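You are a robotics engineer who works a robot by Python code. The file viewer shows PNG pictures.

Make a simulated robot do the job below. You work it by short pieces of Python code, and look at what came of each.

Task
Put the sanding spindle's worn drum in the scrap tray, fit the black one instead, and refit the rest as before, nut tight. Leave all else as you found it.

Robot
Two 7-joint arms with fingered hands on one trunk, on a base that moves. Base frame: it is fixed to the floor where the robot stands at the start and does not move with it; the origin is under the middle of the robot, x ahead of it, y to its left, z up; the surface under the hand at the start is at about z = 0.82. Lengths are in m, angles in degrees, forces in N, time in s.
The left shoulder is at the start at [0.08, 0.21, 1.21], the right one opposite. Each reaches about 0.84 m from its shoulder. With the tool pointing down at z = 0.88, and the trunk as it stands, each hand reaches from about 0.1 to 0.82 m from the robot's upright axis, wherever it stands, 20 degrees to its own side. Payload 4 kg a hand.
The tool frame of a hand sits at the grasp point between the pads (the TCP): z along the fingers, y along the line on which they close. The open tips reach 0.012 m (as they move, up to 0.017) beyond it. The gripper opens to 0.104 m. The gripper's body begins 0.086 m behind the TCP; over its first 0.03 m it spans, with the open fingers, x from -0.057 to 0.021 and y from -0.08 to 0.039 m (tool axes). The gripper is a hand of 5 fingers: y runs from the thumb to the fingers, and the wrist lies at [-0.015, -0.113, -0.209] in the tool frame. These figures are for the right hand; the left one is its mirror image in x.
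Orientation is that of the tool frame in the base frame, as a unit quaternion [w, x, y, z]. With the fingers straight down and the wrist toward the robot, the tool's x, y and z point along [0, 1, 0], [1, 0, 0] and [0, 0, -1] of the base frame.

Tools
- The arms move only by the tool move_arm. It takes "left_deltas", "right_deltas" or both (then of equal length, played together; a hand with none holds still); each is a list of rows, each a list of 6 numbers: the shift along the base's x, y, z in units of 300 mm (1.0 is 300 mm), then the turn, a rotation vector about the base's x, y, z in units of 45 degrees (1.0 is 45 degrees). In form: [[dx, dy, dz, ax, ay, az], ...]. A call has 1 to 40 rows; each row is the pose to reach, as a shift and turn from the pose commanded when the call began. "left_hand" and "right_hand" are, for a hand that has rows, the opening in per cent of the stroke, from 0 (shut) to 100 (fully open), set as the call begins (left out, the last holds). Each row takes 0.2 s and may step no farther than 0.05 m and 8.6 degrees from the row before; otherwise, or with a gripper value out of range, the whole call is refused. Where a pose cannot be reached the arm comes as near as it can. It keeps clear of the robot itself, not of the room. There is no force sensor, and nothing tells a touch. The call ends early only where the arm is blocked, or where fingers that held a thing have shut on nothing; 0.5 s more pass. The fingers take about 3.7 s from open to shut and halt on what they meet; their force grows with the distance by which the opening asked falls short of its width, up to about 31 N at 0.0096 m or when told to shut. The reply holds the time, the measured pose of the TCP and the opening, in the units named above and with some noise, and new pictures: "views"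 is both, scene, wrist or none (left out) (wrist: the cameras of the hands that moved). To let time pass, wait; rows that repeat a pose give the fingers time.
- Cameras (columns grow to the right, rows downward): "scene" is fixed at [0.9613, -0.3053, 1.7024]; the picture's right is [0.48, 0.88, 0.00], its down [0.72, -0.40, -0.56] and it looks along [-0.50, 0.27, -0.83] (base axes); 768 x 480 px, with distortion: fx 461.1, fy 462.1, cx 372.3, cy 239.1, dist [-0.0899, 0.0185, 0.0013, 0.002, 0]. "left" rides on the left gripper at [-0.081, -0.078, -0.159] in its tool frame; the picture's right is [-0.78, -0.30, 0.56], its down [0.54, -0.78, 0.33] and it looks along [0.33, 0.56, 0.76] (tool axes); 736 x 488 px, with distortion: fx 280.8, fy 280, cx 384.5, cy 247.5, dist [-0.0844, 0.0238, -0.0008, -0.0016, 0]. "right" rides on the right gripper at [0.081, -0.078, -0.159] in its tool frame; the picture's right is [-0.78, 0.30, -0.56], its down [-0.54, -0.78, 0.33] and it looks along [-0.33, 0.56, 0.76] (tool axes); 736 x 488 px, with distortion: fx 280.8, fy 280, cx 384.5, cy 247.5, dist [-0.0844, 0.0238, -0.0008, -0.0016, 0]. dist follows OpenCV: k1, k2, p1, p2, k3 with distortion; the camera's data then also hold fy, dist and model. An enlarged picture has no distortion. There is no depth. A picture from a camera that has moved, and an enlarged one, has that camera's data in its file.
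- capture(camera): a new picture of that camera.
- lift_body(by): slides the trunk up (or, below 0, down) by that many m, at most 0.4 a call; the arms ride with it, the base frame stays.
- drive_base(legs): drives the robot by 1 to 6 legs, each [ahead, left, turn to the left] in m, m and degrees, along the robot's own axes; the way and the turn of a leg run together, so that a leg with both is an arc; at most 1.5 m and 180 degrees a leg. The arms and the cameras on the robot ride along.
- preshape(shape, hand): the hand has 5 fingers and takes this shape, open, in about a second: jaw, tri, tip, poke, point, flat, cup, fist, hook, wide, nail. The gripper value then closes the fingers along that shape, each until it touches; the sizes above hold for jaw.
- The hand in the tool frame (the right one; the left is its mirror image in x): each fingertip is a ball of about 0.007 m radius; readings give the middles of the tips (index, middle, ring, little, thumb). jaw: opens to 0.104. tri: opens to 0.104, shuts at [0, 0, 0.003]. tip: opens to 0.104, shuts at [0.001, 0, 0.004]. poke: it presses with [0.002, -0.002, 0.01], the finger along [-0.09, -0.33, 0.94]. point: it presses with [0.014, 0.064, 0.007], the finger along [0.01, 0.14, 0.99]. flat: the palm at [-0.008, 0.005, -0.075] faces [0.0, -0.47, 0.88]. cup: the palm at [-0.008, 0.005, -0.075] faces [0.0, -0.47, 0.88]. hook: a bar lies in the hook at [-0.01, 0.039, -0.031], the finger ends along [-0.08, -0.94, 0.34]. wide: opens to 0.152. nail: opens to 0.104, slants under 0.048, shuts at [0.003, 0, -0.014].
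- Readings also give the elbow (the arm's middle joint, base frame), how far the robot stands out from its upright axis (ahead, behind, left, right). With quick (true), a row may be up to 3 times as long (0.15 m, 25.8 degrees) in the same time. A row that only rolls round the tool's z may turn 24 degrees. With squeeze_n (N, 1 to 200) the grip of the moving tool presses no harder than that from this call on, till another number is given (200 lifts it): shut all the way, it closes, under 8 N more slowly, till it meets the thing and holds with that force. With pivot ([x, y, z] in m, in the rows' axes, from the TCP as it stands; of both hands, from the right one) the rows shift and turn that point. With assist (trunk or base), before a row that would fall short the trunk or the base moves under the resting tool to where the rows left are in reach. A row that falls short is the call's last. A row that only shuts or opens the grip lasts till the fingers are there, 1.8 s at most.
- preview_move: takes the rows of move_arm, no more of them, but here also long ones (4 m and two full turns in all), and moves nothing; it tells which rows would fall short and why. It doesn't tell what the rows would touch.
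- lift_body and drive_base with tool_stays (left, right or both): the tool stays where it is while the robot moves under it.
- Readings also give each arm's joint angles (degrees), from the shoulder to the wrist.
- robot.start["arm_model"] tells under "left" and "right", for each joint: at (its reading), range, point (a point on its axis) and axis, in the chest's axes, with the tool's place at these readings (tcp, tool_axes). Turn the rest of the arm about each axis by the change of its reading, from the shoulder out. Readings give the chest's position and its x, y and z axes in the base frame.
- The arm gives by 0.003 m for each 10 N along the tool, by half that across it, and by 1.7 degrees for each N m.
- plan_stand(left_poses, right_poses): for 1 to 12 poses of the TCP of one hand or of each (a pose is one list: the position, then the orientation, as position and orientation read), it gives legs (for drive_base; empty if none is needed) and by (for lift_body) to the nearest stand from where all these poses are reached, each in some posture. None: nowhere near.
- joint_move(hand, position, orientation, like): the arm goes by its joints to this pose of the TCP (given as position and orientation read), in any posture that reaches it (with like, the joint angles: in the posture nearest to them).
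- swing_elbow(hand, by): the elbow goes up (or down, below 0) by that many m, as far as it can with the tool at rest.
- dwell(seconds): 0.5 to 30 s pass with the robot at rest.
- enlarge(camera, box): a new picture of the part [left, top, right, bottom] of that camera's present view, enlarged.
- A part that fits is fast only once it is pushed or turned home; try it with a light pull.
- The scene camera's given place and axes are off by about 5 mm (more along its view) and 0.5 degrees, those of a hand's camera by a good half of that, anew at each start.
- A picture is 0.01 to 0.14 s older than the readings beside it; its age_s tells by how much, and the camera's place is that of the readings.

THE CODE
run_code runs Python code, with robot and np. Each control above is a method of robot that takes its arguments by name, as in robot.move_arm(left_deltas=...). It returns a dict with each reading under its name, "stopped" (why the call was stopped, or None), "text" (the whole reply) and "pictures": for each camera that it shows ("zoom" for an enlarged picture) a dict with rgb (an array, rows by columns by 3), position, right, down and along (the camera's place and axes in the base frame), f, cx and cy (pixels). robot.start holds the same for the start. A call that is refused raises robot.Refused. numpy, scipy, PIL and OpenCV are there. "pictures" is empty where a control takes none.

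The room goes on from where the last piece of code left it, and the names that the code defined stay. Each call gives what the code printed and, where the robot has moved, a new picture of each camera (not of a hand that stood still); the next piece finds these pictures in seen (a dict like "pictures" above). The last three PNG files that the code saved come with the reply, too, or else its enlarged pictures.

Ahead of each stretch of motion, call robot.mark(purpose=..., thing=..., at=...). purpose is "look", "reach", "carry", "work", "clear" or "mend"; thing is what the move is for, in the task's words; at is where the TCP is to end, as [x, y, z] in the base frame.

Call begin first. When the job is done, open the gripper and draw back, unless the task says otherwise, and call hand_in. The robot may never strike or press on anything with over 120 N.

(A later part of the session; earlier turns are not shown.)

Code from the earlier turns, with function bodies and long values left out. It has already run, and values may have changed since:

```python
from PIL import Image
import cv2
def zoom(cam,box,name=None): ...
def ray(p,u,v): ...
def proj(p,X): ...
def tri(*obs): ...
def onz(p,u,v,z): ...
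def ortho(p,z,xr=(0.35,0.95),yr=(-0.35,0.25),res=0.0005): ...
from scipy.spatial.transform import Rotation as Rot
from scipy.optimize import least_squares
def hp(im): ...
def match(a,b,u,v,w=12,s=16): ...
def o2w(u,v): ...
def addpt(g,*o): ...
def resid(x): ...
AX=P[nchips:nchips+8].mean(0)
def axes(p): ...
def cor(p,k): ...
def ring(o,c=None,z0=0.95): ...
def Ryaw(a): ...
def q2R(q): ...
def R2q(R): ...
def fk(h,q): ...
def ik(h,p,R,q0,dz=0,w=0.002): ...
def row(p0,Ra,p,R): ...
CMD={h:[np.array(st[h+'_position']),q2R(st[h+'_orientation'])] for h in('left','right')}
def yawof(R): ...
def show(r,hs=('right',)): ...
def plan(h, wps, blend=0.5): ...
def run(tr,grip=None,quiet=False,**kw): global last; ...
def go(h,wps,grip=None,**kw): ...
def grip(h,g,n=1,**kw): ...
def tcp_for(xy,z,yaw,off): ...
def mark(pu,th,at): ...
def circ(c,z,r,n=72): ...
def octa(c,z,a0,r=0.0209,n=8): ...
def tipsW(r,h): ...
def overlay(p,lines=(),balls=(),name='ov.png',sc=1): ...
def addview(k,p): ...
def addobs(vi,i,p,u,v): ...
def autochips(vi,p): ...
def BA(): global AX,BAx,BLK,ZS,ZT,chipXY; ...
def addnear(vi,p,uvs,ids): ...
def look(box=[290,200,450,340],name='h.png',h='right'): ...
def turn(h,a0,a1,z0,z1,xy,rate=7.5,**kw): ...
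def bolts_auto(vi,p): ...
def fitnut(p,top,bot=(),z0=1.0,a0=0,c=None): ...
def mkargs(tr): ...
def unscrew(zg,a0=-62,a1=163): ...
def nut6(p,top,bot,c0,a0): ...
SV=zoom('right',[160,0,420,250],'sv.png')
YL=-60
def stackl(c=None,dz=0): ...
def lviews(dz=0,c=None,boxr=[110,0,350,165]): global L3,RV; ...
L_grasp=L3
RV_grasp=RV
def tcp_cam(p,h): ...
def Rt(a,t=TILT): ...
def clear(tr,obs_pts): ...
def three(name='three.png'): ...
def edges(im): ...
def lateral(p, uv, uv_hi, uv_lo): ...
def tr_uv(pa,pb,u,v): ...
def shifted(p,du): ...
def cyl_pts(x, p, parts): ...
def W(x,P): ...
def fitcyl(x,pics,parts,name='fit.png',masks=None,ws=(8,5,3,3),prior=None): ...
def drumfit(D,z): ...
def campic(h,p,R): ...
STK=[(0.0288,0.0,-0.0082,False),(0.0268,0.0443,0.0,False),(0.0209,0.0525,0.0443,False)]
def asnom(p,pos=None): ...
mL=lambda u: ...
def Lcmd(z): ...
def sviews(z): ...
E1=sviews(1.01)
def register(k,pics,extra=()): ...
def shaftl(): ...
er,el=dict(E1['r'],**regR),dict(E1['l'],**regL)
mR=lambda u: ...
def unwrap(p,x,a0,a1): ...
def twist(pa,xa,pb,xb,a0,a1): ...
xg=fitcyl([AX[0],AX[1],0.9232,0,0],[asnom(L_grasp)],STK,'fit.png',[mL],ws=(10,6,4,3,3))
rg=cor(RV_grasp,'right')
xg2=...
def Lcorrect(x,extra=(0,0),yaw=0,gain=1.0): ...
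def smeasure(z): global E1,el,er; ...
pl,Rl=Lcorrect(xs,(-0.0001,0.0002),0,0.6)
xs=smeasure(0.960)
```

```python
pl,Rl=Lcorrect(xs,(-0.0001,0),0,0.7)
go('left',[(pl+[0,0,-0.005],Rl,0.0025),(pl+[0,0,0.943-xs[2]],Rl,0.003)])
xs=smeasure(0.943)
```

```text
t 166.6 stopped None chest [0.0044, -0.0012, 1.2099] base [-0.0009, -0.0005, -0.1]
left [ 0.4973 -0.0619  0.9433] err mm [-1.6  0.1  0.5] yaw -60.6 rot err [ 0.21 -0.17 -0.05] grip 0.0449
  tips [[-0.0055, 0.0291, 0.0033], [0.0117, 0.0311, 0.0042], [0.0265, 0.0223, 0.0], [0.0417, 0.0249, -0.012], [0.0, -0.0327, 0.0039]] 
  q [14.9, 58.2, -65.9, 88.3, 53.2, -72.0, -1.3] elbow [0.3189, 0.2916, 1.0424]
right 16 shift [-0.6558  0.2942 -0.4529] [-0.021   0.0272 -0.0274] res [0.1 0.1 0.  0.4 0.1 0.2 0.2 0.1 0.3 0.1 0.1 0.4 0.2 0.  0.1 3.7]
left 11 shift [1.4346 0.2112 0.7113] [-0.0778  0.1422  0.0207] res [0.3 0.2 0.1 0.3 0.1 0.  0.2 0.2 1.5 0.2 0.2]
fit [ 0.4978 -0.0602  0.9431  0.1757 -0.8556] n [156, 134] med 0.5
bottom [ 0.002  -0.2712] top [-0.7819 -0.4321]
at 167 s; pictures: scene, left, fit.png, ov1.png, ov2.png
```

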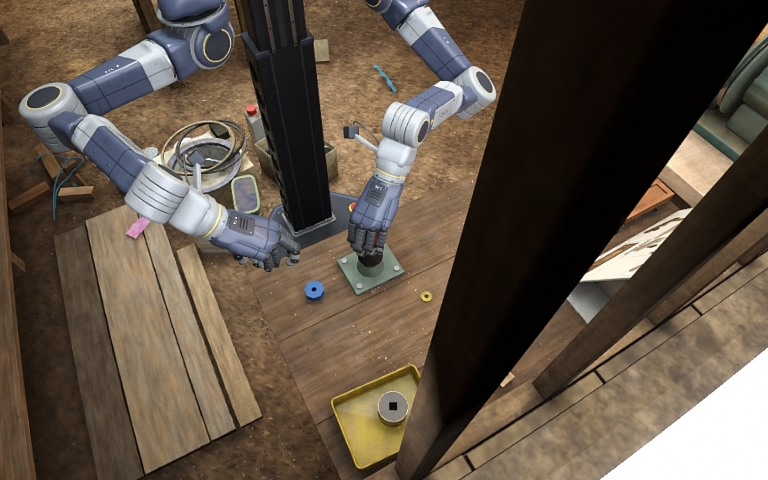

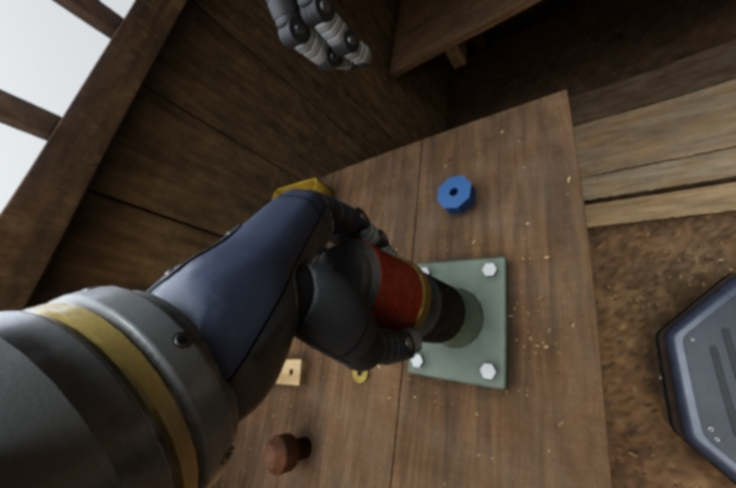

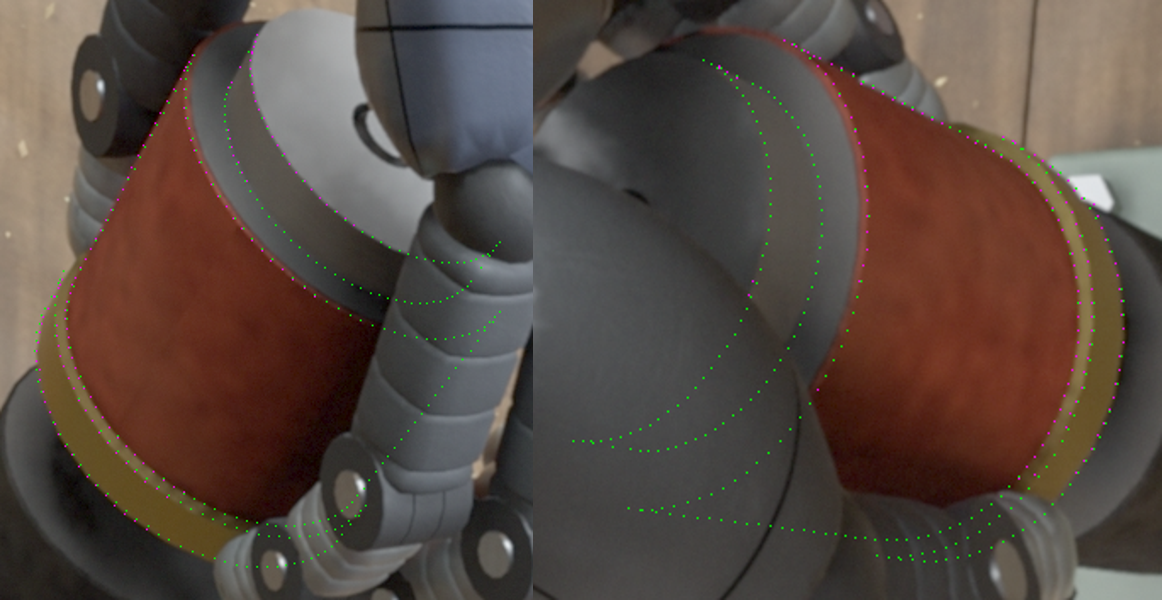

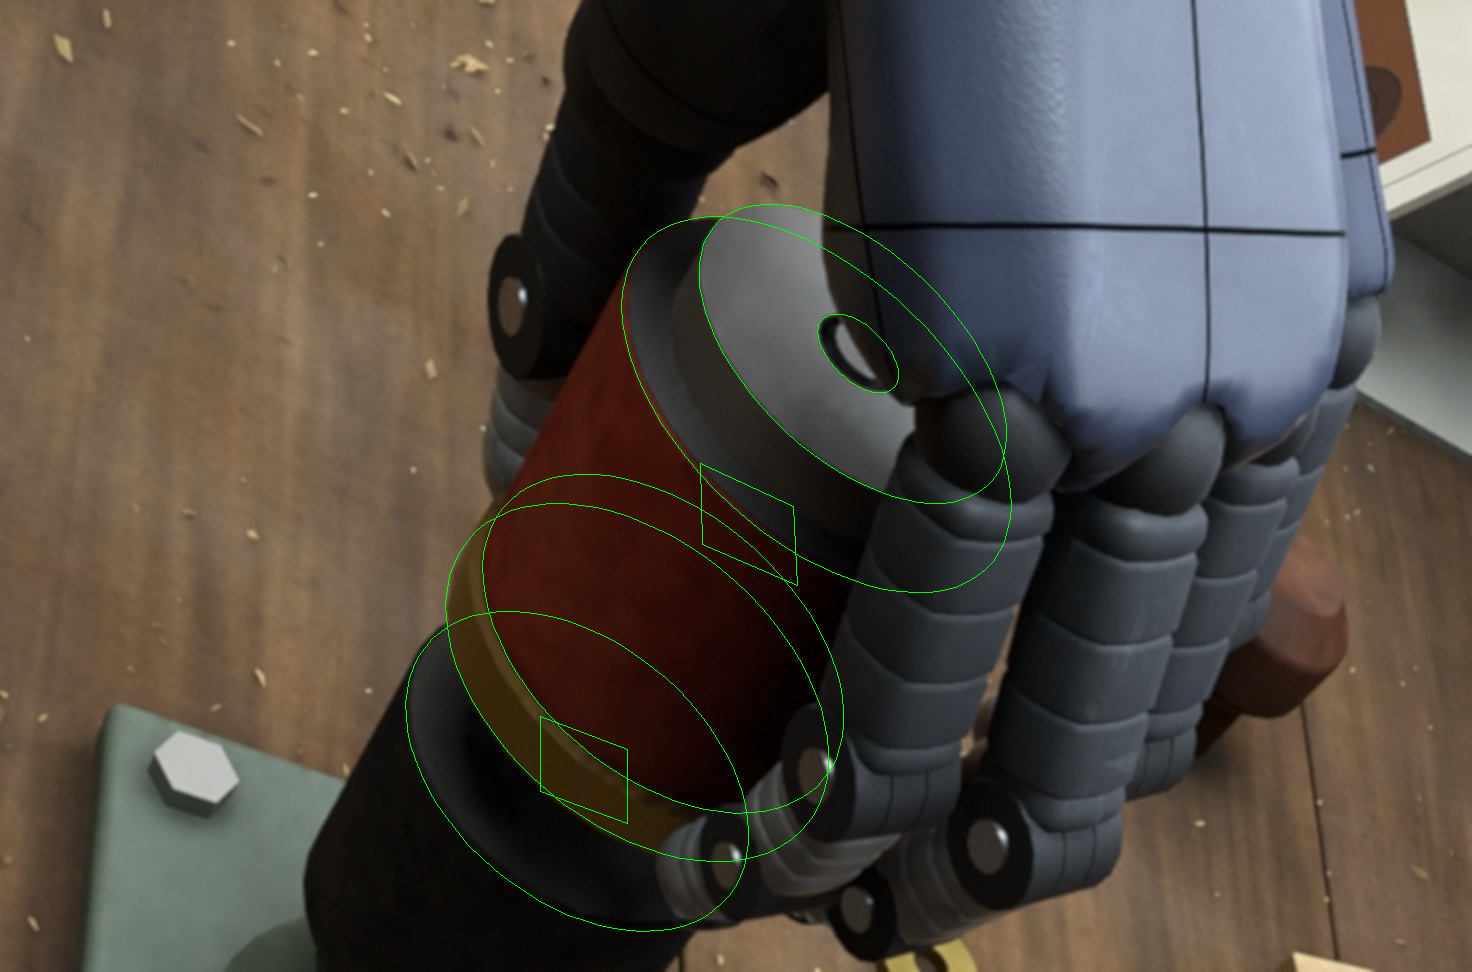

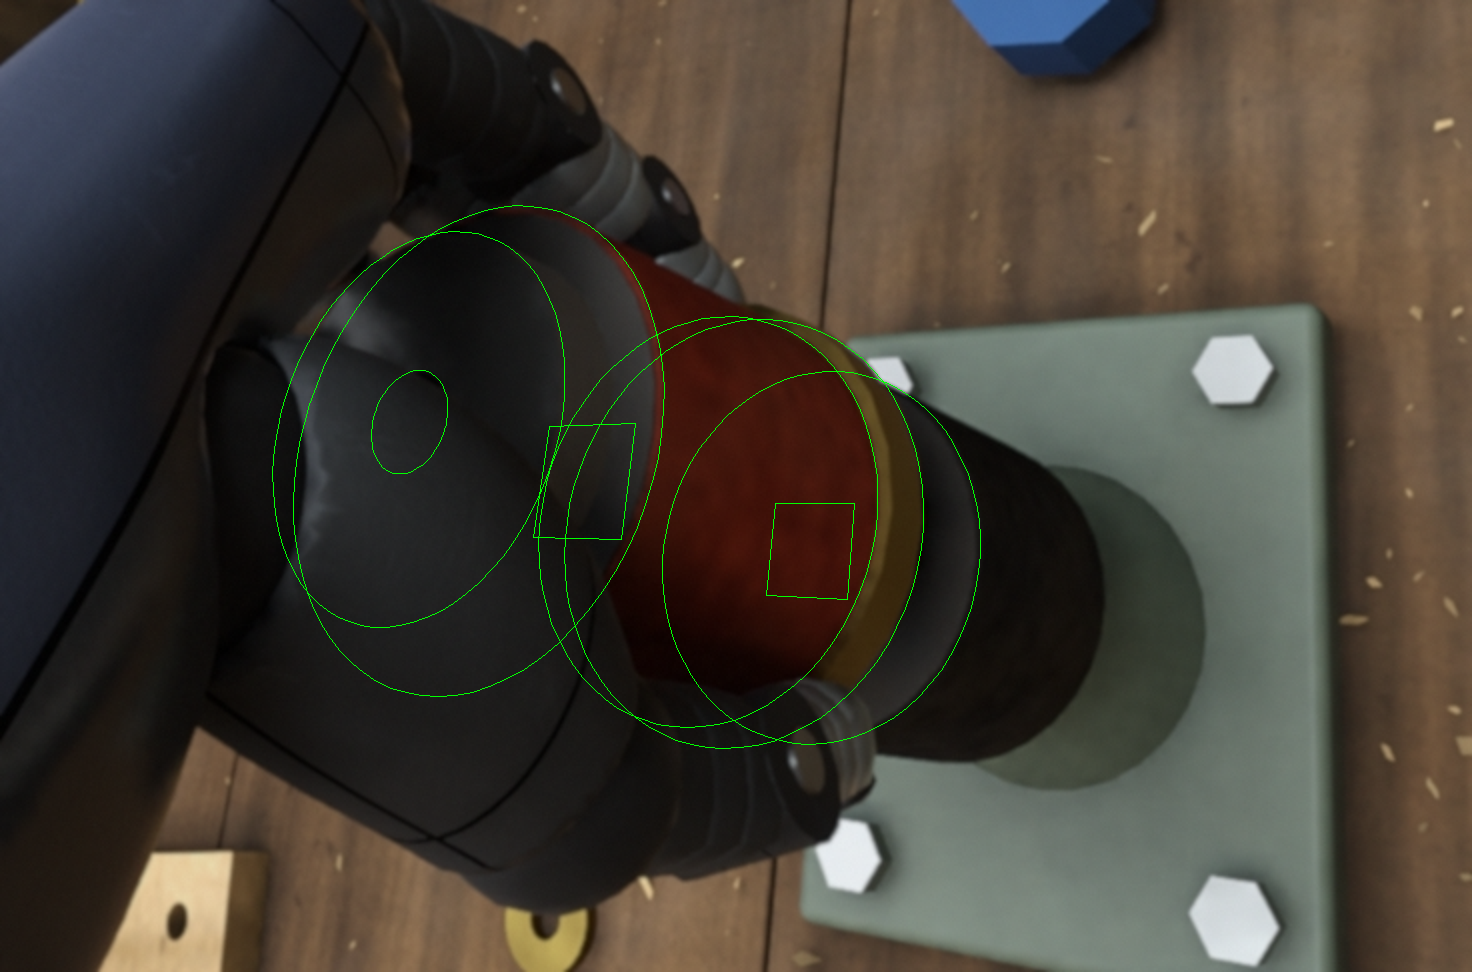

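```python
p=CMD['left'][0].copy();Rl=CMD['left'][1]
go('left',[(p+[0,0,-0.016],Rl,0.004),(p+[0,0,-0.0205],Rl,0.002)])
xs=smeasure(0.9232)
NS=zoom('scene',[292,275,338,307],'ns.png');NR=zoom('right',[275,245,345,295],'nr.png')
```

```text
t 168.3 stopped None chest [0.0029, -0.0001, 1.209] base [-0.0009, -0.0005, -0.1]
left [ 0.4965 -0.0616  0.9239] err mm [-2.4  0.4  1.6] yaw -60.6 rot err [ 0.21 -0.17 -0.05] grip 0.0449
  tips [[-0.0055, 0.0291, 0.0033], [0.0117, 0.0311, 0.0042], [0.0265, 0.0223, 0.0], [0.0417, 0.0249, -0.012], [0.0, -0.0327, 0.0039]] 
  q [15.7, 56.3, -67.9, 87.2, 52.1, -69.2, -2.2] elbow [0.3132, 0.2968, 1.0385]
right 12 shift [-0.673   0.2284 -0.46  ] [-0.0235  0.0281 -0.031 ] res [0.1 0.  0.  0.1 0.1 0.1 0.1 0.3 0.2 0.1 0.1 5.3]
area 1948
left 10 shift [1.2173 0.4893 0.8809] [-0.0954 -0.0188  0.0091] res [0.1 0.1 4.1 0.1 0.1 4.7 0.1 0.1 0.3 0.2]
fit [ 0.498  -0.0599  0.9236  0.0186 -0.2986] n [143, 142] med 0.48
bottom [ 0.2385 -0.0079] top [-0.0351 -0.0249]
at 168 s; pictures: scene, left, ov2.png, ns.png, nr.png
```

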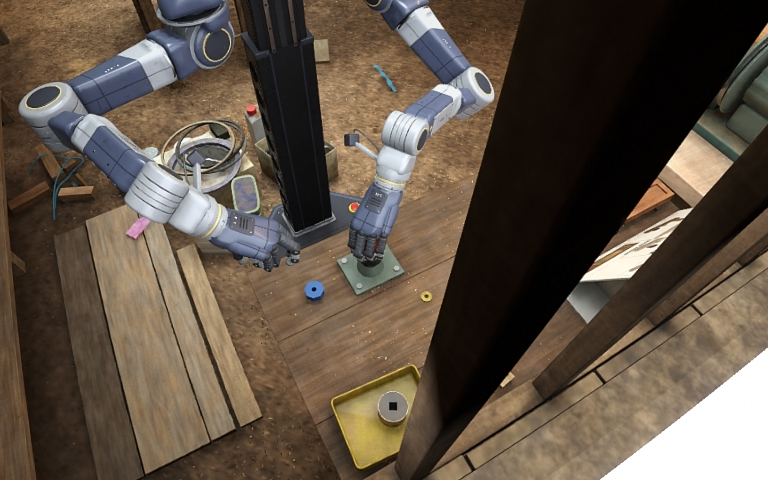

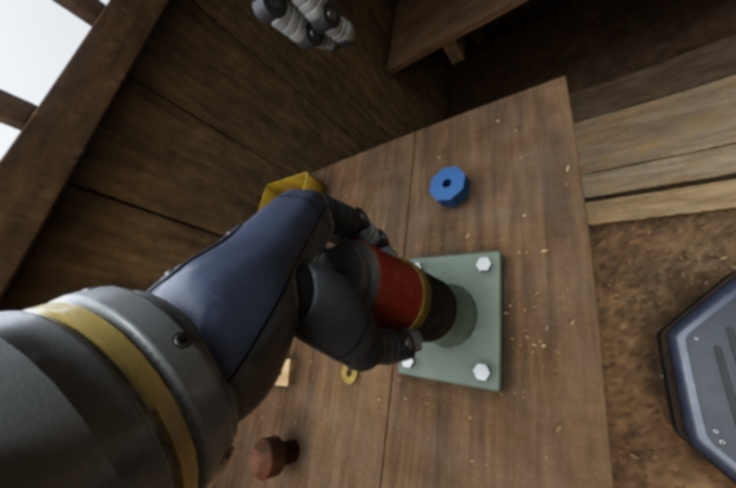

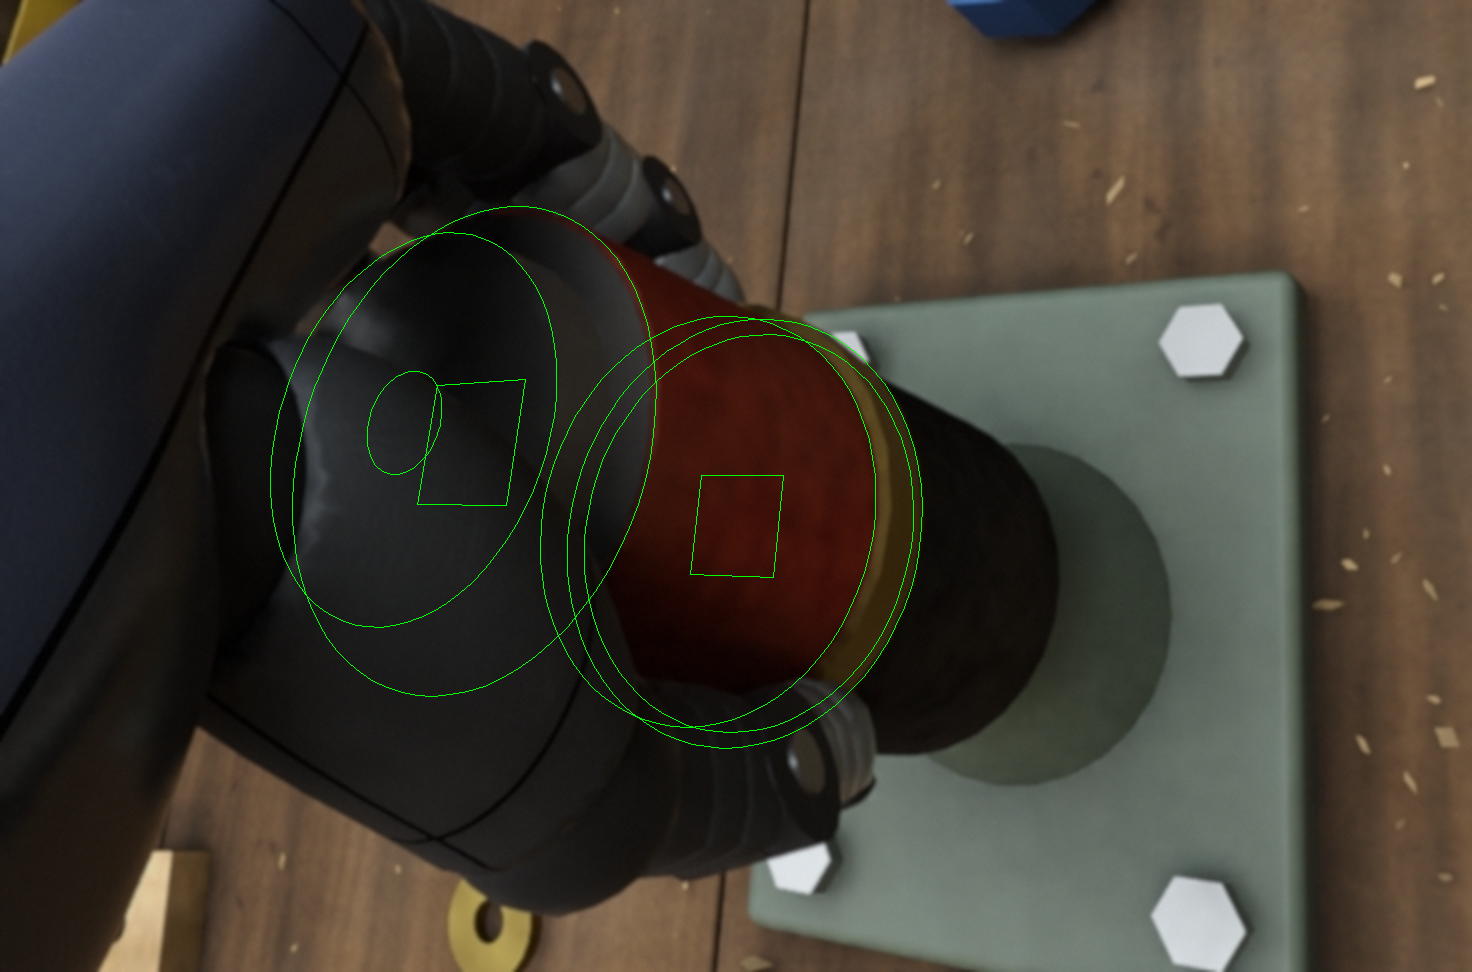

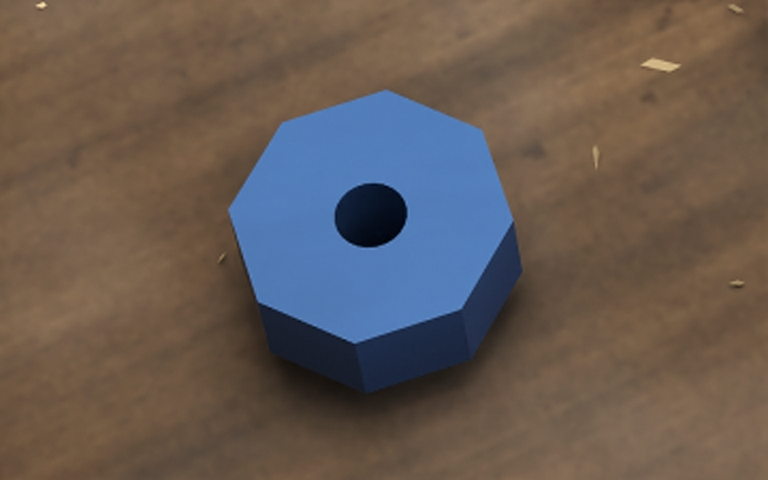

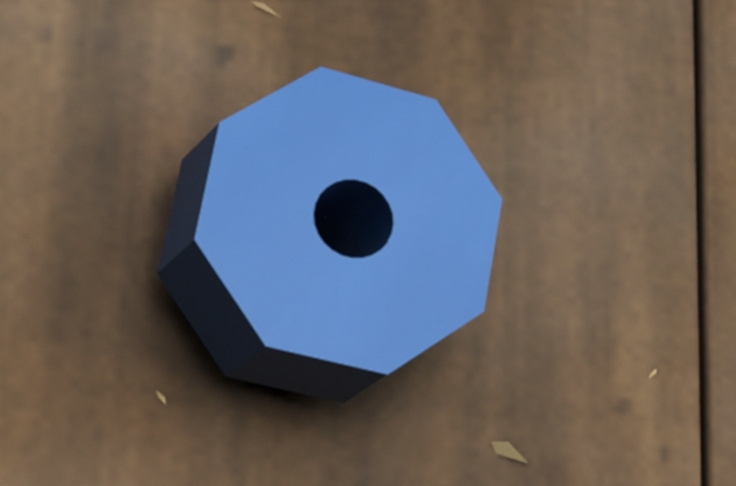

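```python
nr=dict(NR,**{k:er[k] for k in('position','right','down','along')});ns=cor(NS,'scene')
NP,e=tri((ns,370.5,215),(nr,353.5,218.5));print(NP,e)
f1=fitnut(ns,[(386,89),(483,129),(513,221),(462,309),(355,344),(257,301),(228,210),(282,122)],z0=NP[2],a0=14,c=NP[:2]);print(f1)
f2=fitnut(nr,[(321,66),(436,98),(502,200),(485,312),(389,375),(265,346),(194,239),(219,122)],z0=NP[2],a0=14,c=NP[:2]);print(f2)
YN=(f1[0][1]+f2[0][1])/2+22.5+45-5;PN=np.r_[NP[:2]+[0.0012,0.0002],NP[2]-0.004];print(YN,PN)
assert 65<YN<90 and abs(PN[2]-0.839)<0.003
PARK_L2=np.array([0.50,0.27,1.06])
mark('clear','spacer with red drum and washer',PARK_L2)
grip('left',0.074,quiet=True)
p=CMD['left'][0].copy()
trL=plan('left',[(p+[0,0,0.02],Rl,0.012),(p+[0,0,0.105],Rl,0.025),(PARK_L2,Ryaw(YL),0.04)])
trR=[tuple(CMD['right'])]*2+plan('right',[(PN+[0,0,0.045],Ryaw(YN),0.025),(PN+[0,0,0.01],Ryaw(YN),0.014),(PN,Ryaw(YN),0.006)])
mark('reach','nut',PN)
run({'left':trL,'right':trR},{'right':0.055})
G=look();Sg=zoom('scene',[335,205,407,285],'sg.png')
```

```text
[ 0.4988 -0.1954  0.842 ] [0.0, 0.0]
(array([ 0.8419, 13.9967]), np.float64(2.1))
(array([ 0.842 , 14.0174]), np.float64(2.2))
76.5070293206924 [ 0.5    -0.1952  0.838 ]
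t 174.0 stopped None chest [0.0027, -0.0008, 1.2094] base [-0.0009, -0.0005, -0.1]
left [0.4975 0.2694 1.0611] err mm [-2.5 -0.6  1.1] yaw -60.3 rot err [-0.22 -0.06 -0.34] grip 0.0765
  tips [[-0.0066, 0.0445, 0.004], [0.0108, 0.0442, 0.0043], [0.0268, 0.0437, 0.0002], [0.0431, 0.0466, -0.0142], [0.0, -0.045, 0.0028]] 
  q [53.7, 67.1, -46.0, 86.0, 84.3, -100.0, -37.4] elbow [0.2257, 0.4361, 1.0793]
right [ 0.4993 -0.1965  0.8386] err mm [-0.7 -1.3  0.6] yaw 76.7 rot err [ 0.1  -0.13  0.17] grip 0.0548
  tips [[0.0085, 0.0334, 0.0041], [-0.0086, 0.0339, 0.0041], [-0.0254, -0.0067, -0.0548], [-0.0377, -0.0077, -0.0618], [0.0, -0.036, 0.0034]] 
  q [54.8, 71.0, -100.2, 76.6, 107.9, -55.9, -65.7] elbow [0.2298, -0.4531, 1.116]
at 174 s; pictures: scene, right, left, h.png, sg.png
```

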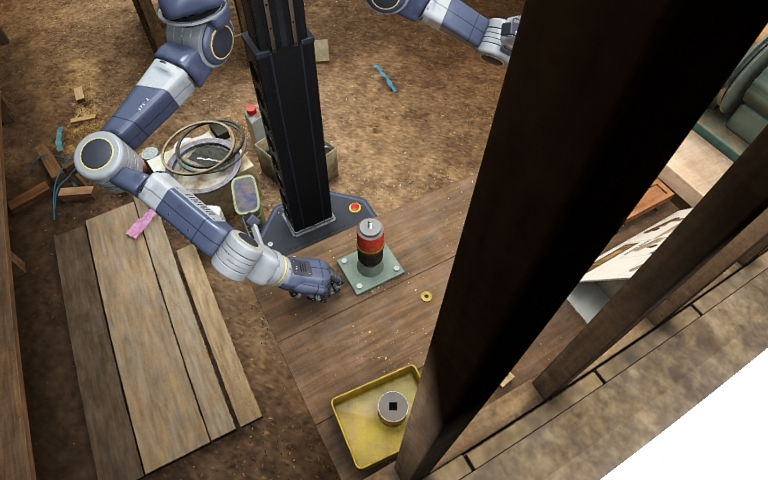

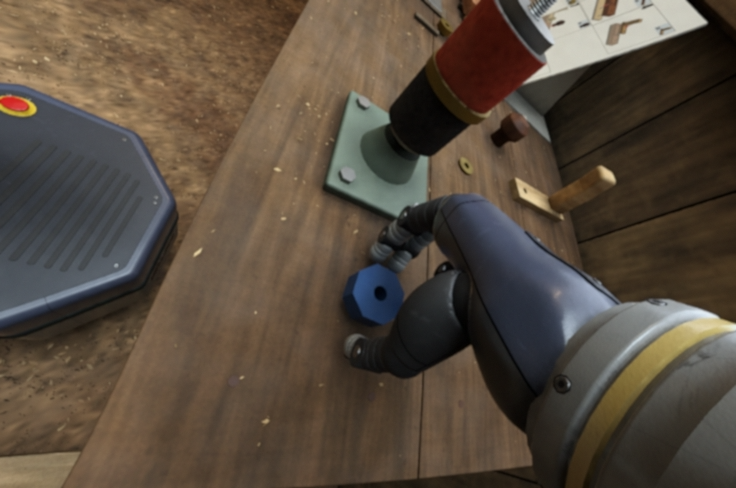

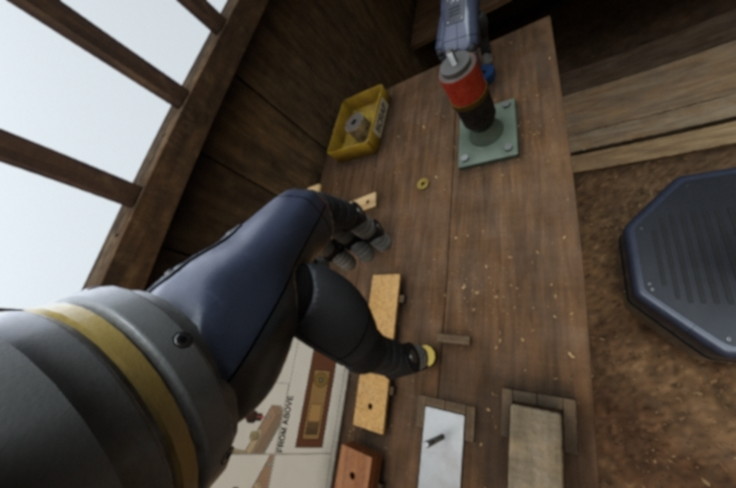

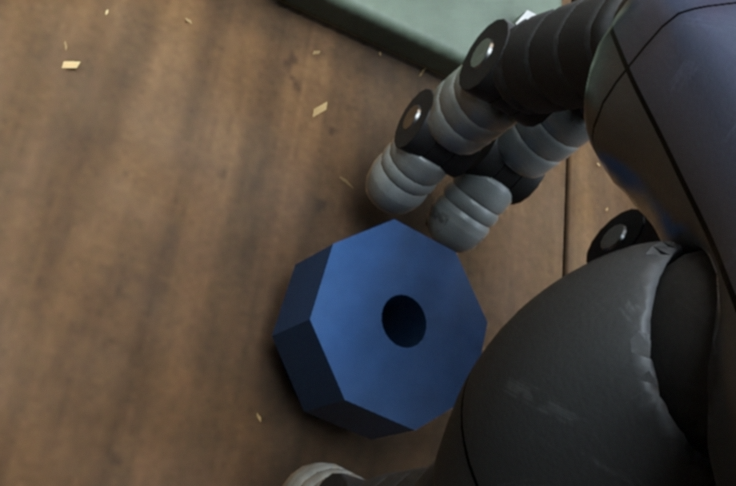

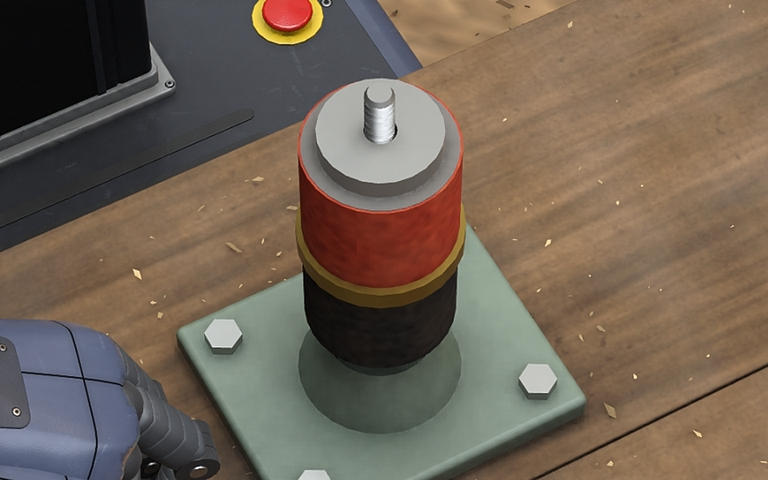

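```python
x=fitcyl([AX[0],AX[1],0.9232,0,0],[cor(Sg,'scene')],STK,'fit.png',prior=np.array([.0003,.0003,1,.01,.01]))
BLN=[425,15,495,85];LN0=zoom('left',BLN)
grip('right',0.028,quiet=True)
mark('carry','nut',np.r_[AX,1.002])
AXC=AX+[0.0006,0.0016]
go('right',[(PN+[0,0,0.015],Ryaw(YN),0.01),(PN+[0,0.01,0.13],Ryaw(110),0.03),(np.r_[0.499,-0.14,1.036],Ryaw(138),0.03),(np.r_[AXC,1.038],Ryaw(163),0.022),(np.r_[AXC,1.0205],Ryaw(163),0.005)])
G=look();Sg=zoom('scene',[340,195,404,240],'sg.png');LN1=zoom('left',BLN)
Image.fromarray(np.hstack([LN0['rgb'],LN1['rgb']])).save('ln.png')
```

```text
fit [ 0.502  -0.0618  0.9293 -0.0001 -0.0024] n [309] med 0.49
t 179.6 stopped None chest [0.0044, 0.0022, 1.2083] base [-0.0009, -0.0005, -0.1]
right [ 0.4985 -0.0577  1.0206] err mm [0.1 0.6 0.1] yaw 162.8 rot err [-0.07  0.09 -0.25] grip 0.0323
  tips [[0.0088, 0.0242, 0.0033], [-0.0086, 0.0214, 0.0028], [-0.0253, -0.0051, -0.0658], [-0.0364, -0.0057, -0.0703], [0.0008, -0.023, 0.0031]] 
  q [7.4, 91.5, -86.8, 42.9, 120.2, -114.2, -119.6] elbow [0.3766, -0.2707, 1.2135]
at 180 s; pictures: scene, right, h.png, sg.png, ln.png
```

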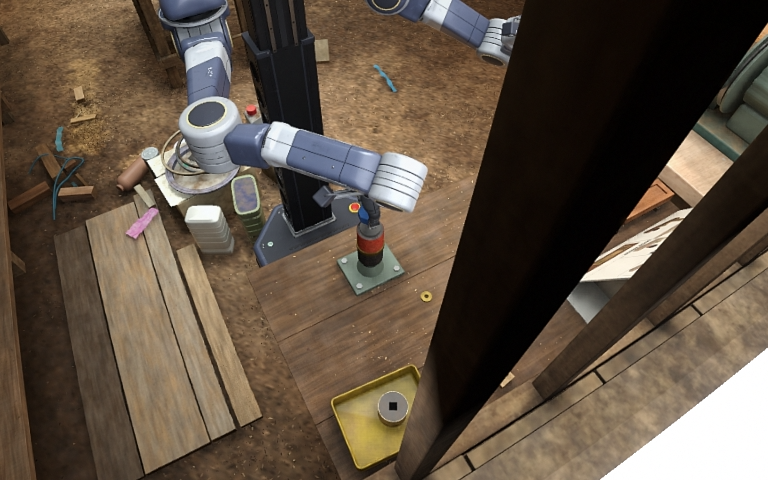

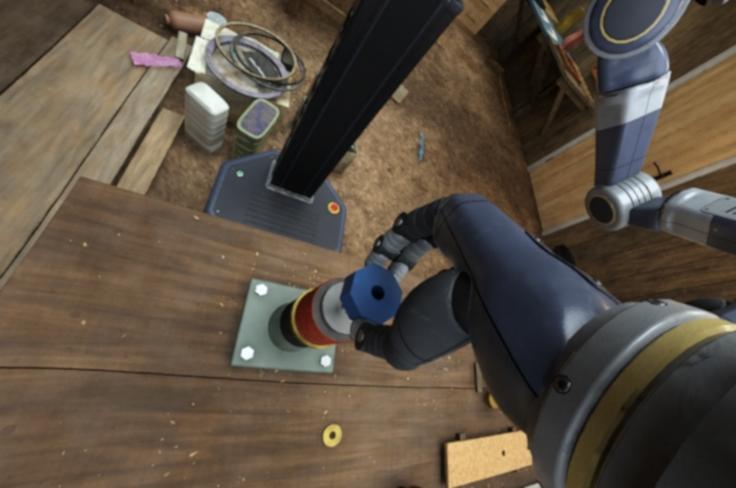

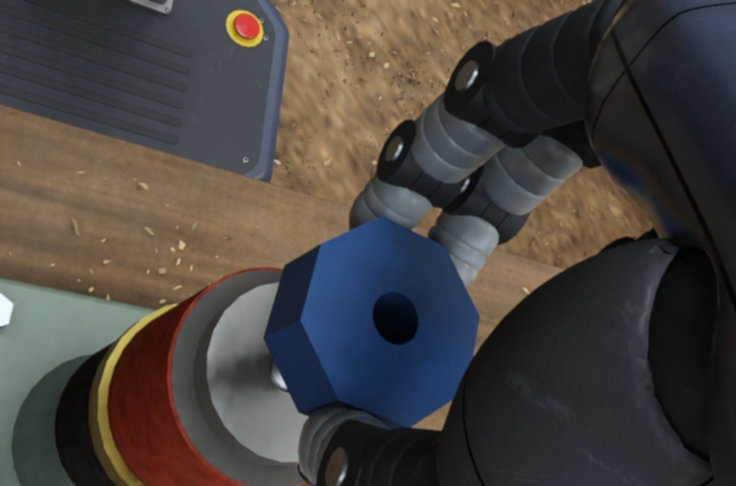

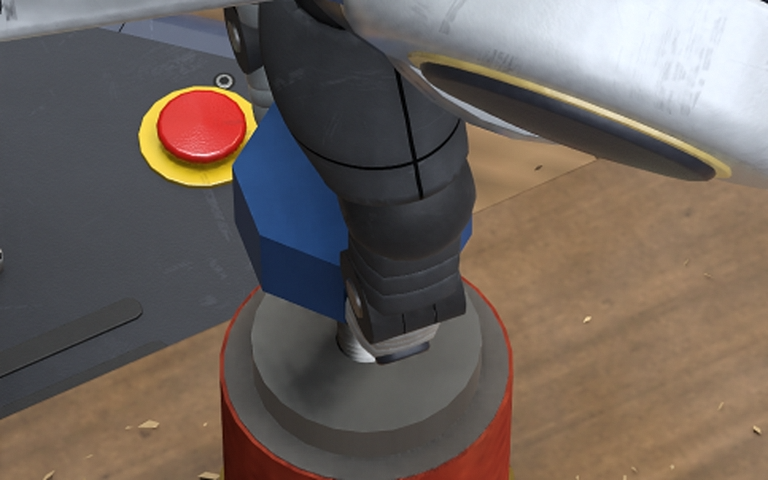

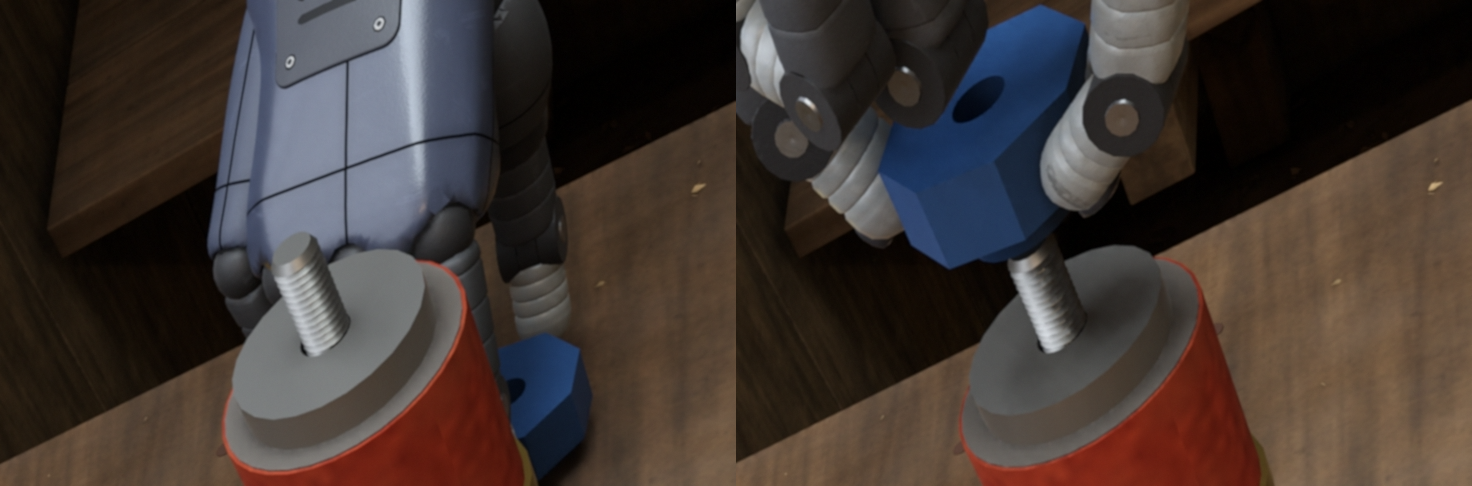

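```python
regR=register('right',[zoom('right',[200,265,400,400]),zoom('right',[150,350,400,488])])
gr=dict(G,**regR);gs=cor(Sg,'scene');gl=cor(LN1,'left')
gl=shifted(gl,np.array([295-1,248-3])-proj(gl,np.r_[AX,0.996])[0]);print(proj(gl,np.r_[AX,0.9758]),'vs',(1062-736,331))
def nutfit(obs,x0):
    def model(x,dz): return W(x,octa([0,0],dz,x[5],0.021))
    def f(x):
        r=[]
        for p,top,bot in obs:
            for l,dz in((top,0),(bot,-0.0162)):
                U=proj(p,model(x,dz))
                for u in l: r+=list(U[np.argmin(np.linalg.norm(U-u,axis=1))]-u)
        return r
    s=least_squares(f,x0,x_scale=[0.001]*3+[1]*3,loss='soft_l1');x=s.x
    print(x,'res',np.abs(s.fun).mean().round(1),np.abs(s.fun).max().round(1),'bottom',(W(x,np.array([[0,0,-0.024]]))[0]-np.r_[AX,0])*1000);return x
oS=(gs,[(276,101),(232,166),(260,235)],[(235,219),(263,290),(471,240)])
oL=(gl,[(u-736,v) for u,v in[(1040,5),(1086,26),(880,170),(918,185),(995,165)]],[(u-736,v) for u,v in[(948,269),(1024,239)]])
oR=(gr,[(381,218),(446,247),(478,315),(320,246),(299,320),(340,403)],[(283,267),(264,339),(300,412)])
for o in([oS,oL],[oS,oR],[oL,oR],[oS,oL,oR]): xn=nutfit(o,[*AX,1.024,0,0,10])
overlay(gl,[W(xn,octa([0,0],dz,xn[5],0.021)) for dz in(0,-0.0162)]+[circ(AX,0.9758,0.021)],name='ov1.png',sc=2)
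overlay(gr,[W(xn,octa([0,0],dz,xn[5],0.021)) for dz in(0,-0.0162)]+[circ(AX,0.9758,0.021)],name='ov2.png',sc=1)
```

```text
right 15 shift [ 0.2987  1.0218 -0.3798] [-0.053  -0.0342  0.0344] res [0.1 0.1 0.1 0.1 0.3 0.1 0.1 0.1 0.1 0.  0.1 0.1 2.7 0.2 0.3]
[[330.2919 330.589 ]] vs (326, 331)
[ 0.4967 -0.0618  1.0247 -0.325  -1.5512 11.9083] res 1.6 9.2 bottom [  -0.4261   -2.0161 1000.6917]
[ 0.4964 -0.0614  1.0244  0.005   0.0463 12.7718] res 1.4 7.0 bottom [  -1.3691   -1.5208 1000.3735]
[ 0.4964 -0.0615  1.025   0.7527 -1.4811 12.6131] res 1.5 6.5 bottom [  -0.739    -1.24   1000.9964]
[ 0.4965 -0.0616  1.0248  0.1767 -1.3288 12.252 ] res 1.6 8.0 bottom [  -0.6999   -1.6491 1000.8344]
at 180 s; pictures: ov1.png, ov2.png
```

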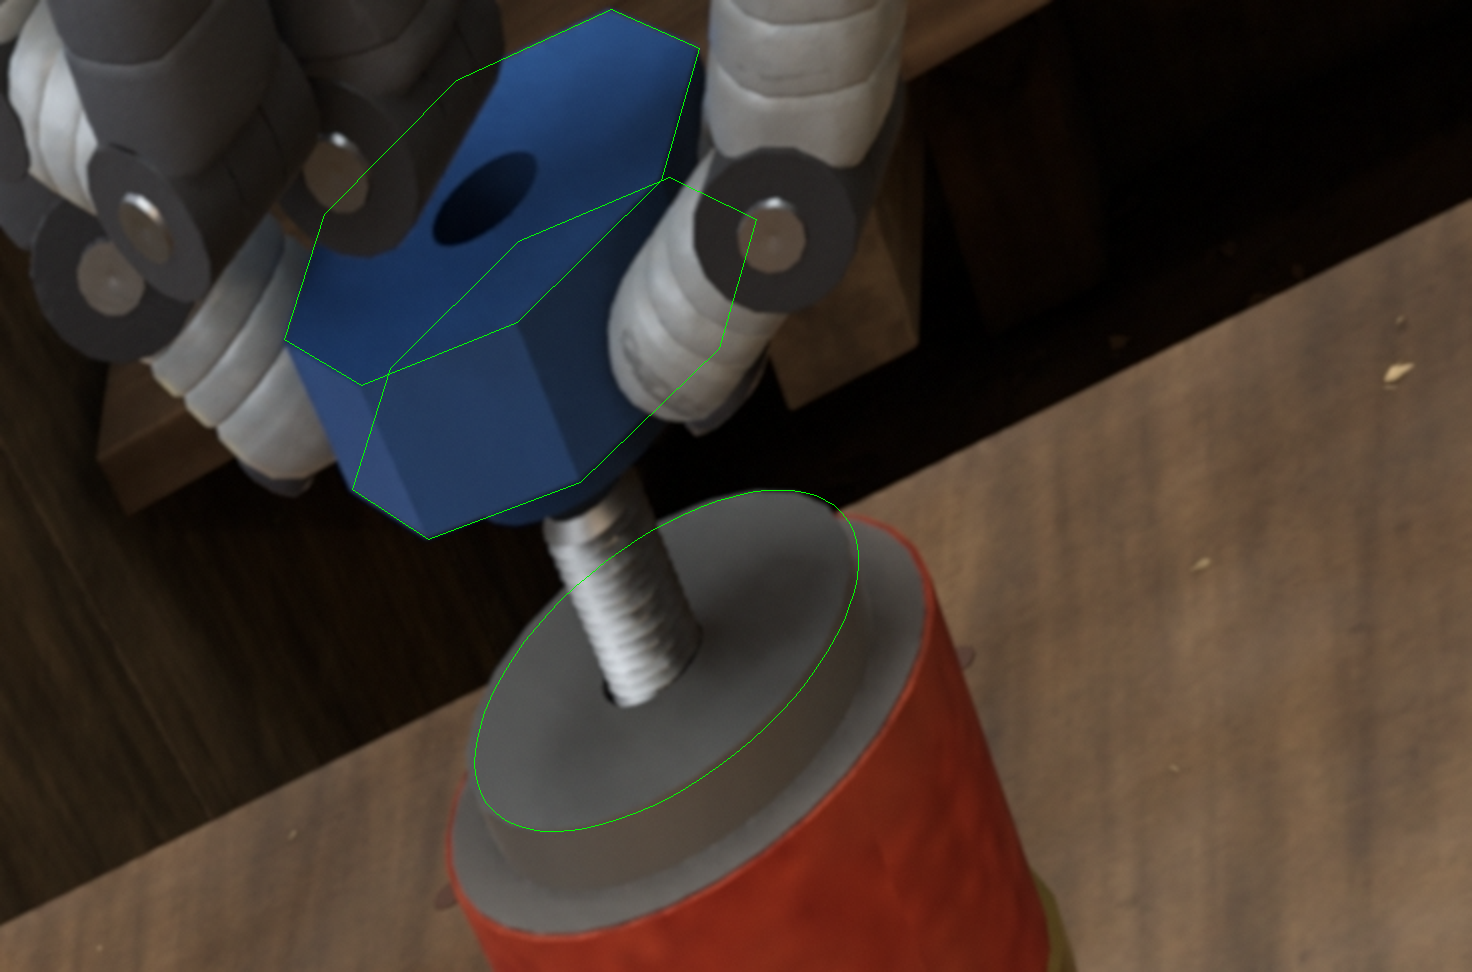

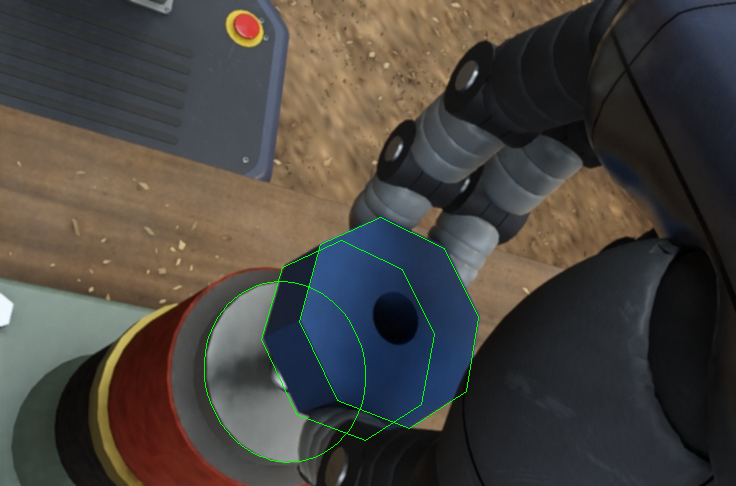

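```python
BIAS=np.array([0.0008,0.0012,0]);OFFN=np.array([0.0021,0.0001])
def npose(a,z,off=None): return tcp_for(AX,z,a,OFFN if off is None else off)+BIAS
print(npose(163,1)-CMD['right'][0])
go('right',[(npose(163,1.0185),Ryaw(163),0.0015),(npose(163,1.0012),Ryaw(163),0.0028)])
G=look();Sg=zoom('scene',[340,205,404,245],'sg.png');LN2=zoom('left',BLN,'ln.png')
```

```text
[ 0.0009  0.0016 -0.0205]
t 181.7 stopped None chest [0.0036, 0.0024, 1.21] base [-0.0009, -0.0005, -0.1]
right [ 0.4987 -0.0566  1.0022] err mm [-0.6  0.1  1. ] yaw 162.8 rot err [ 0.02  0.16 -0.25] grip 0.0326
  tips [[0.0088, 0.0242, 0.0033], [-0.0086, 0.0214, 0.0028], [-0.0253, -0.0051, -0.0658], [-0.0364, -0.0057, -0.0703], [0.0008, -0.023, 0.0031]] 
  q [7.2, 89.9, -88.7, 42.5, 120.0, -112.1, -121.1] elbow [0.378, -0.2668, 1.2081]
at 182 s; pictures: scene, right, h.png, sg.png, ln.png
```

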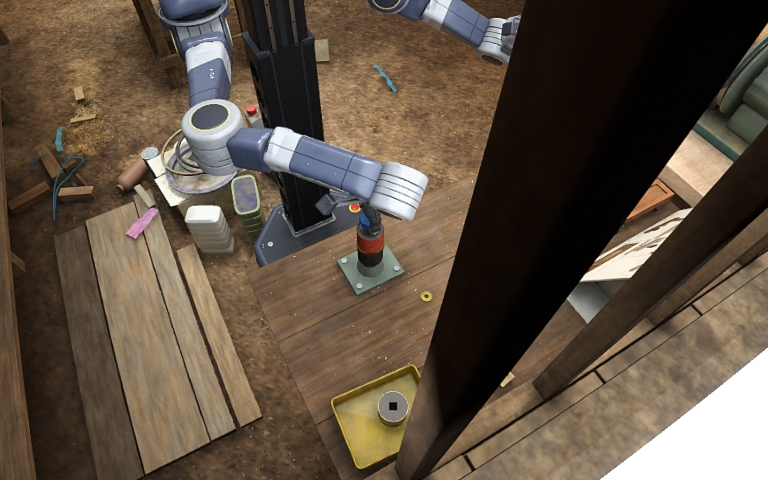

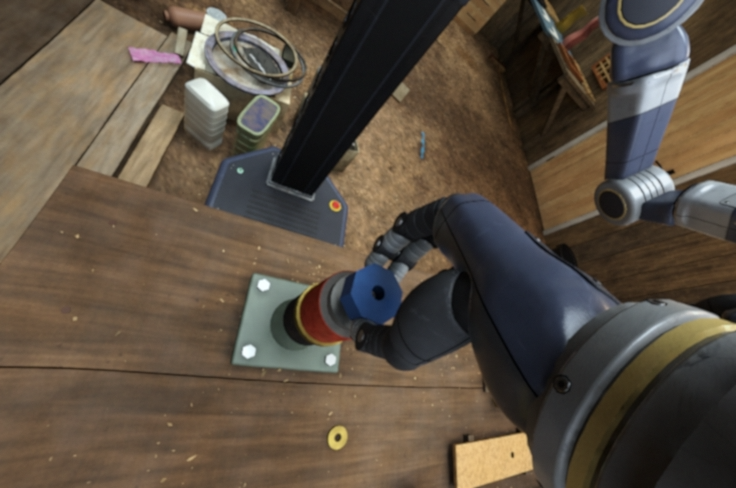

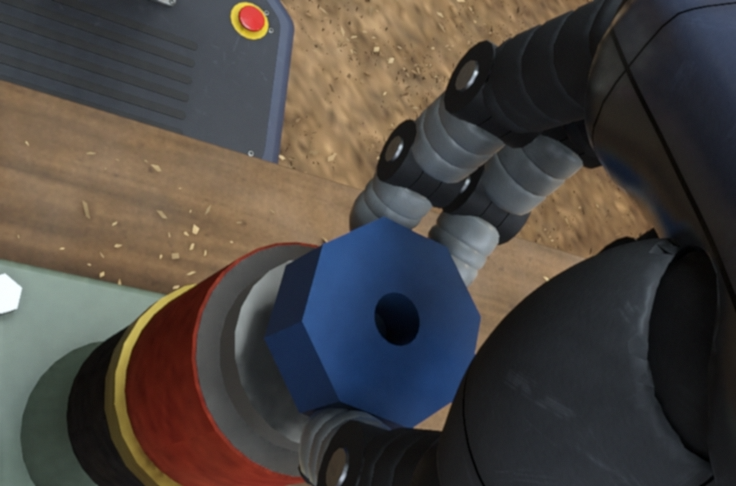

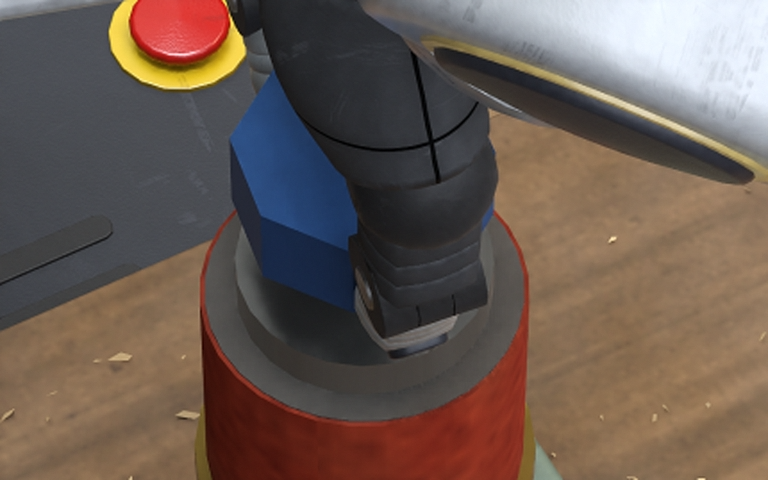

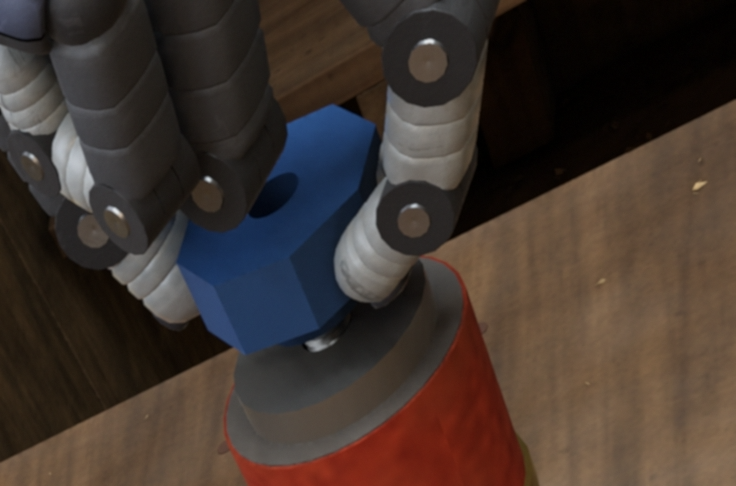

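```python
print(fitnut(cor(Sg,'scene'),[(230,140),(261,217)],[(263,276),(232,199),(493,221)],z0=1.006,a0=12,c=AX))
def nturn(a0,a1,z0,z1,rate=7.5,off=None,**kw):
    n=max(1,int(np.ceil(abs(a1-a0)/15)))
    return go('right',[(npose(a0+(a1-a0)*i/n,z0+(z1-z0)*i/n,off),Ryaw(a0+(a1-a0)*i/n),0.02,rate) for i in range(1,n+1)],**kw)
mark('work','nut',npose(-62,0.9995))
nturn(163,-62,1.0005,0.9995)
G=look();Sg=zoom('scene',[340,205,404,245],'sg.png');LN2=zoom('left',BLN,'ln.png')
```

```text
(array([ 1.0054, 11.1822]), np.float64(1.8))
t 188.4 stopped None chest [0.003, 0.0011, 1.2096] base [-0.0009, -0.0005, -0.1]
right [ 0.4961 -0.0607  1.0011] err mm [-0.6 -1.1  1.6] yaw -61.8 rot err [-0.28 -0.31  0.24] grip 0.0326
  tips [[0.0074, 0.0229, 0.0035], [-0.0086, 0.0214, 0.0028], [-0.0253, -0.0051, -0.0658], [-0.0364, -0.0057, -0.0703], [0.0002, -0.0235, 0.0035]] 
  q [5.0, 103.2, -105.0, 83.5, 79.7, -104.4, 136.6] elbow [0.3675, -0.2543, 1.2779]
at 188 s; pictures: scene, right, h.png, sg.png, ln.png
```

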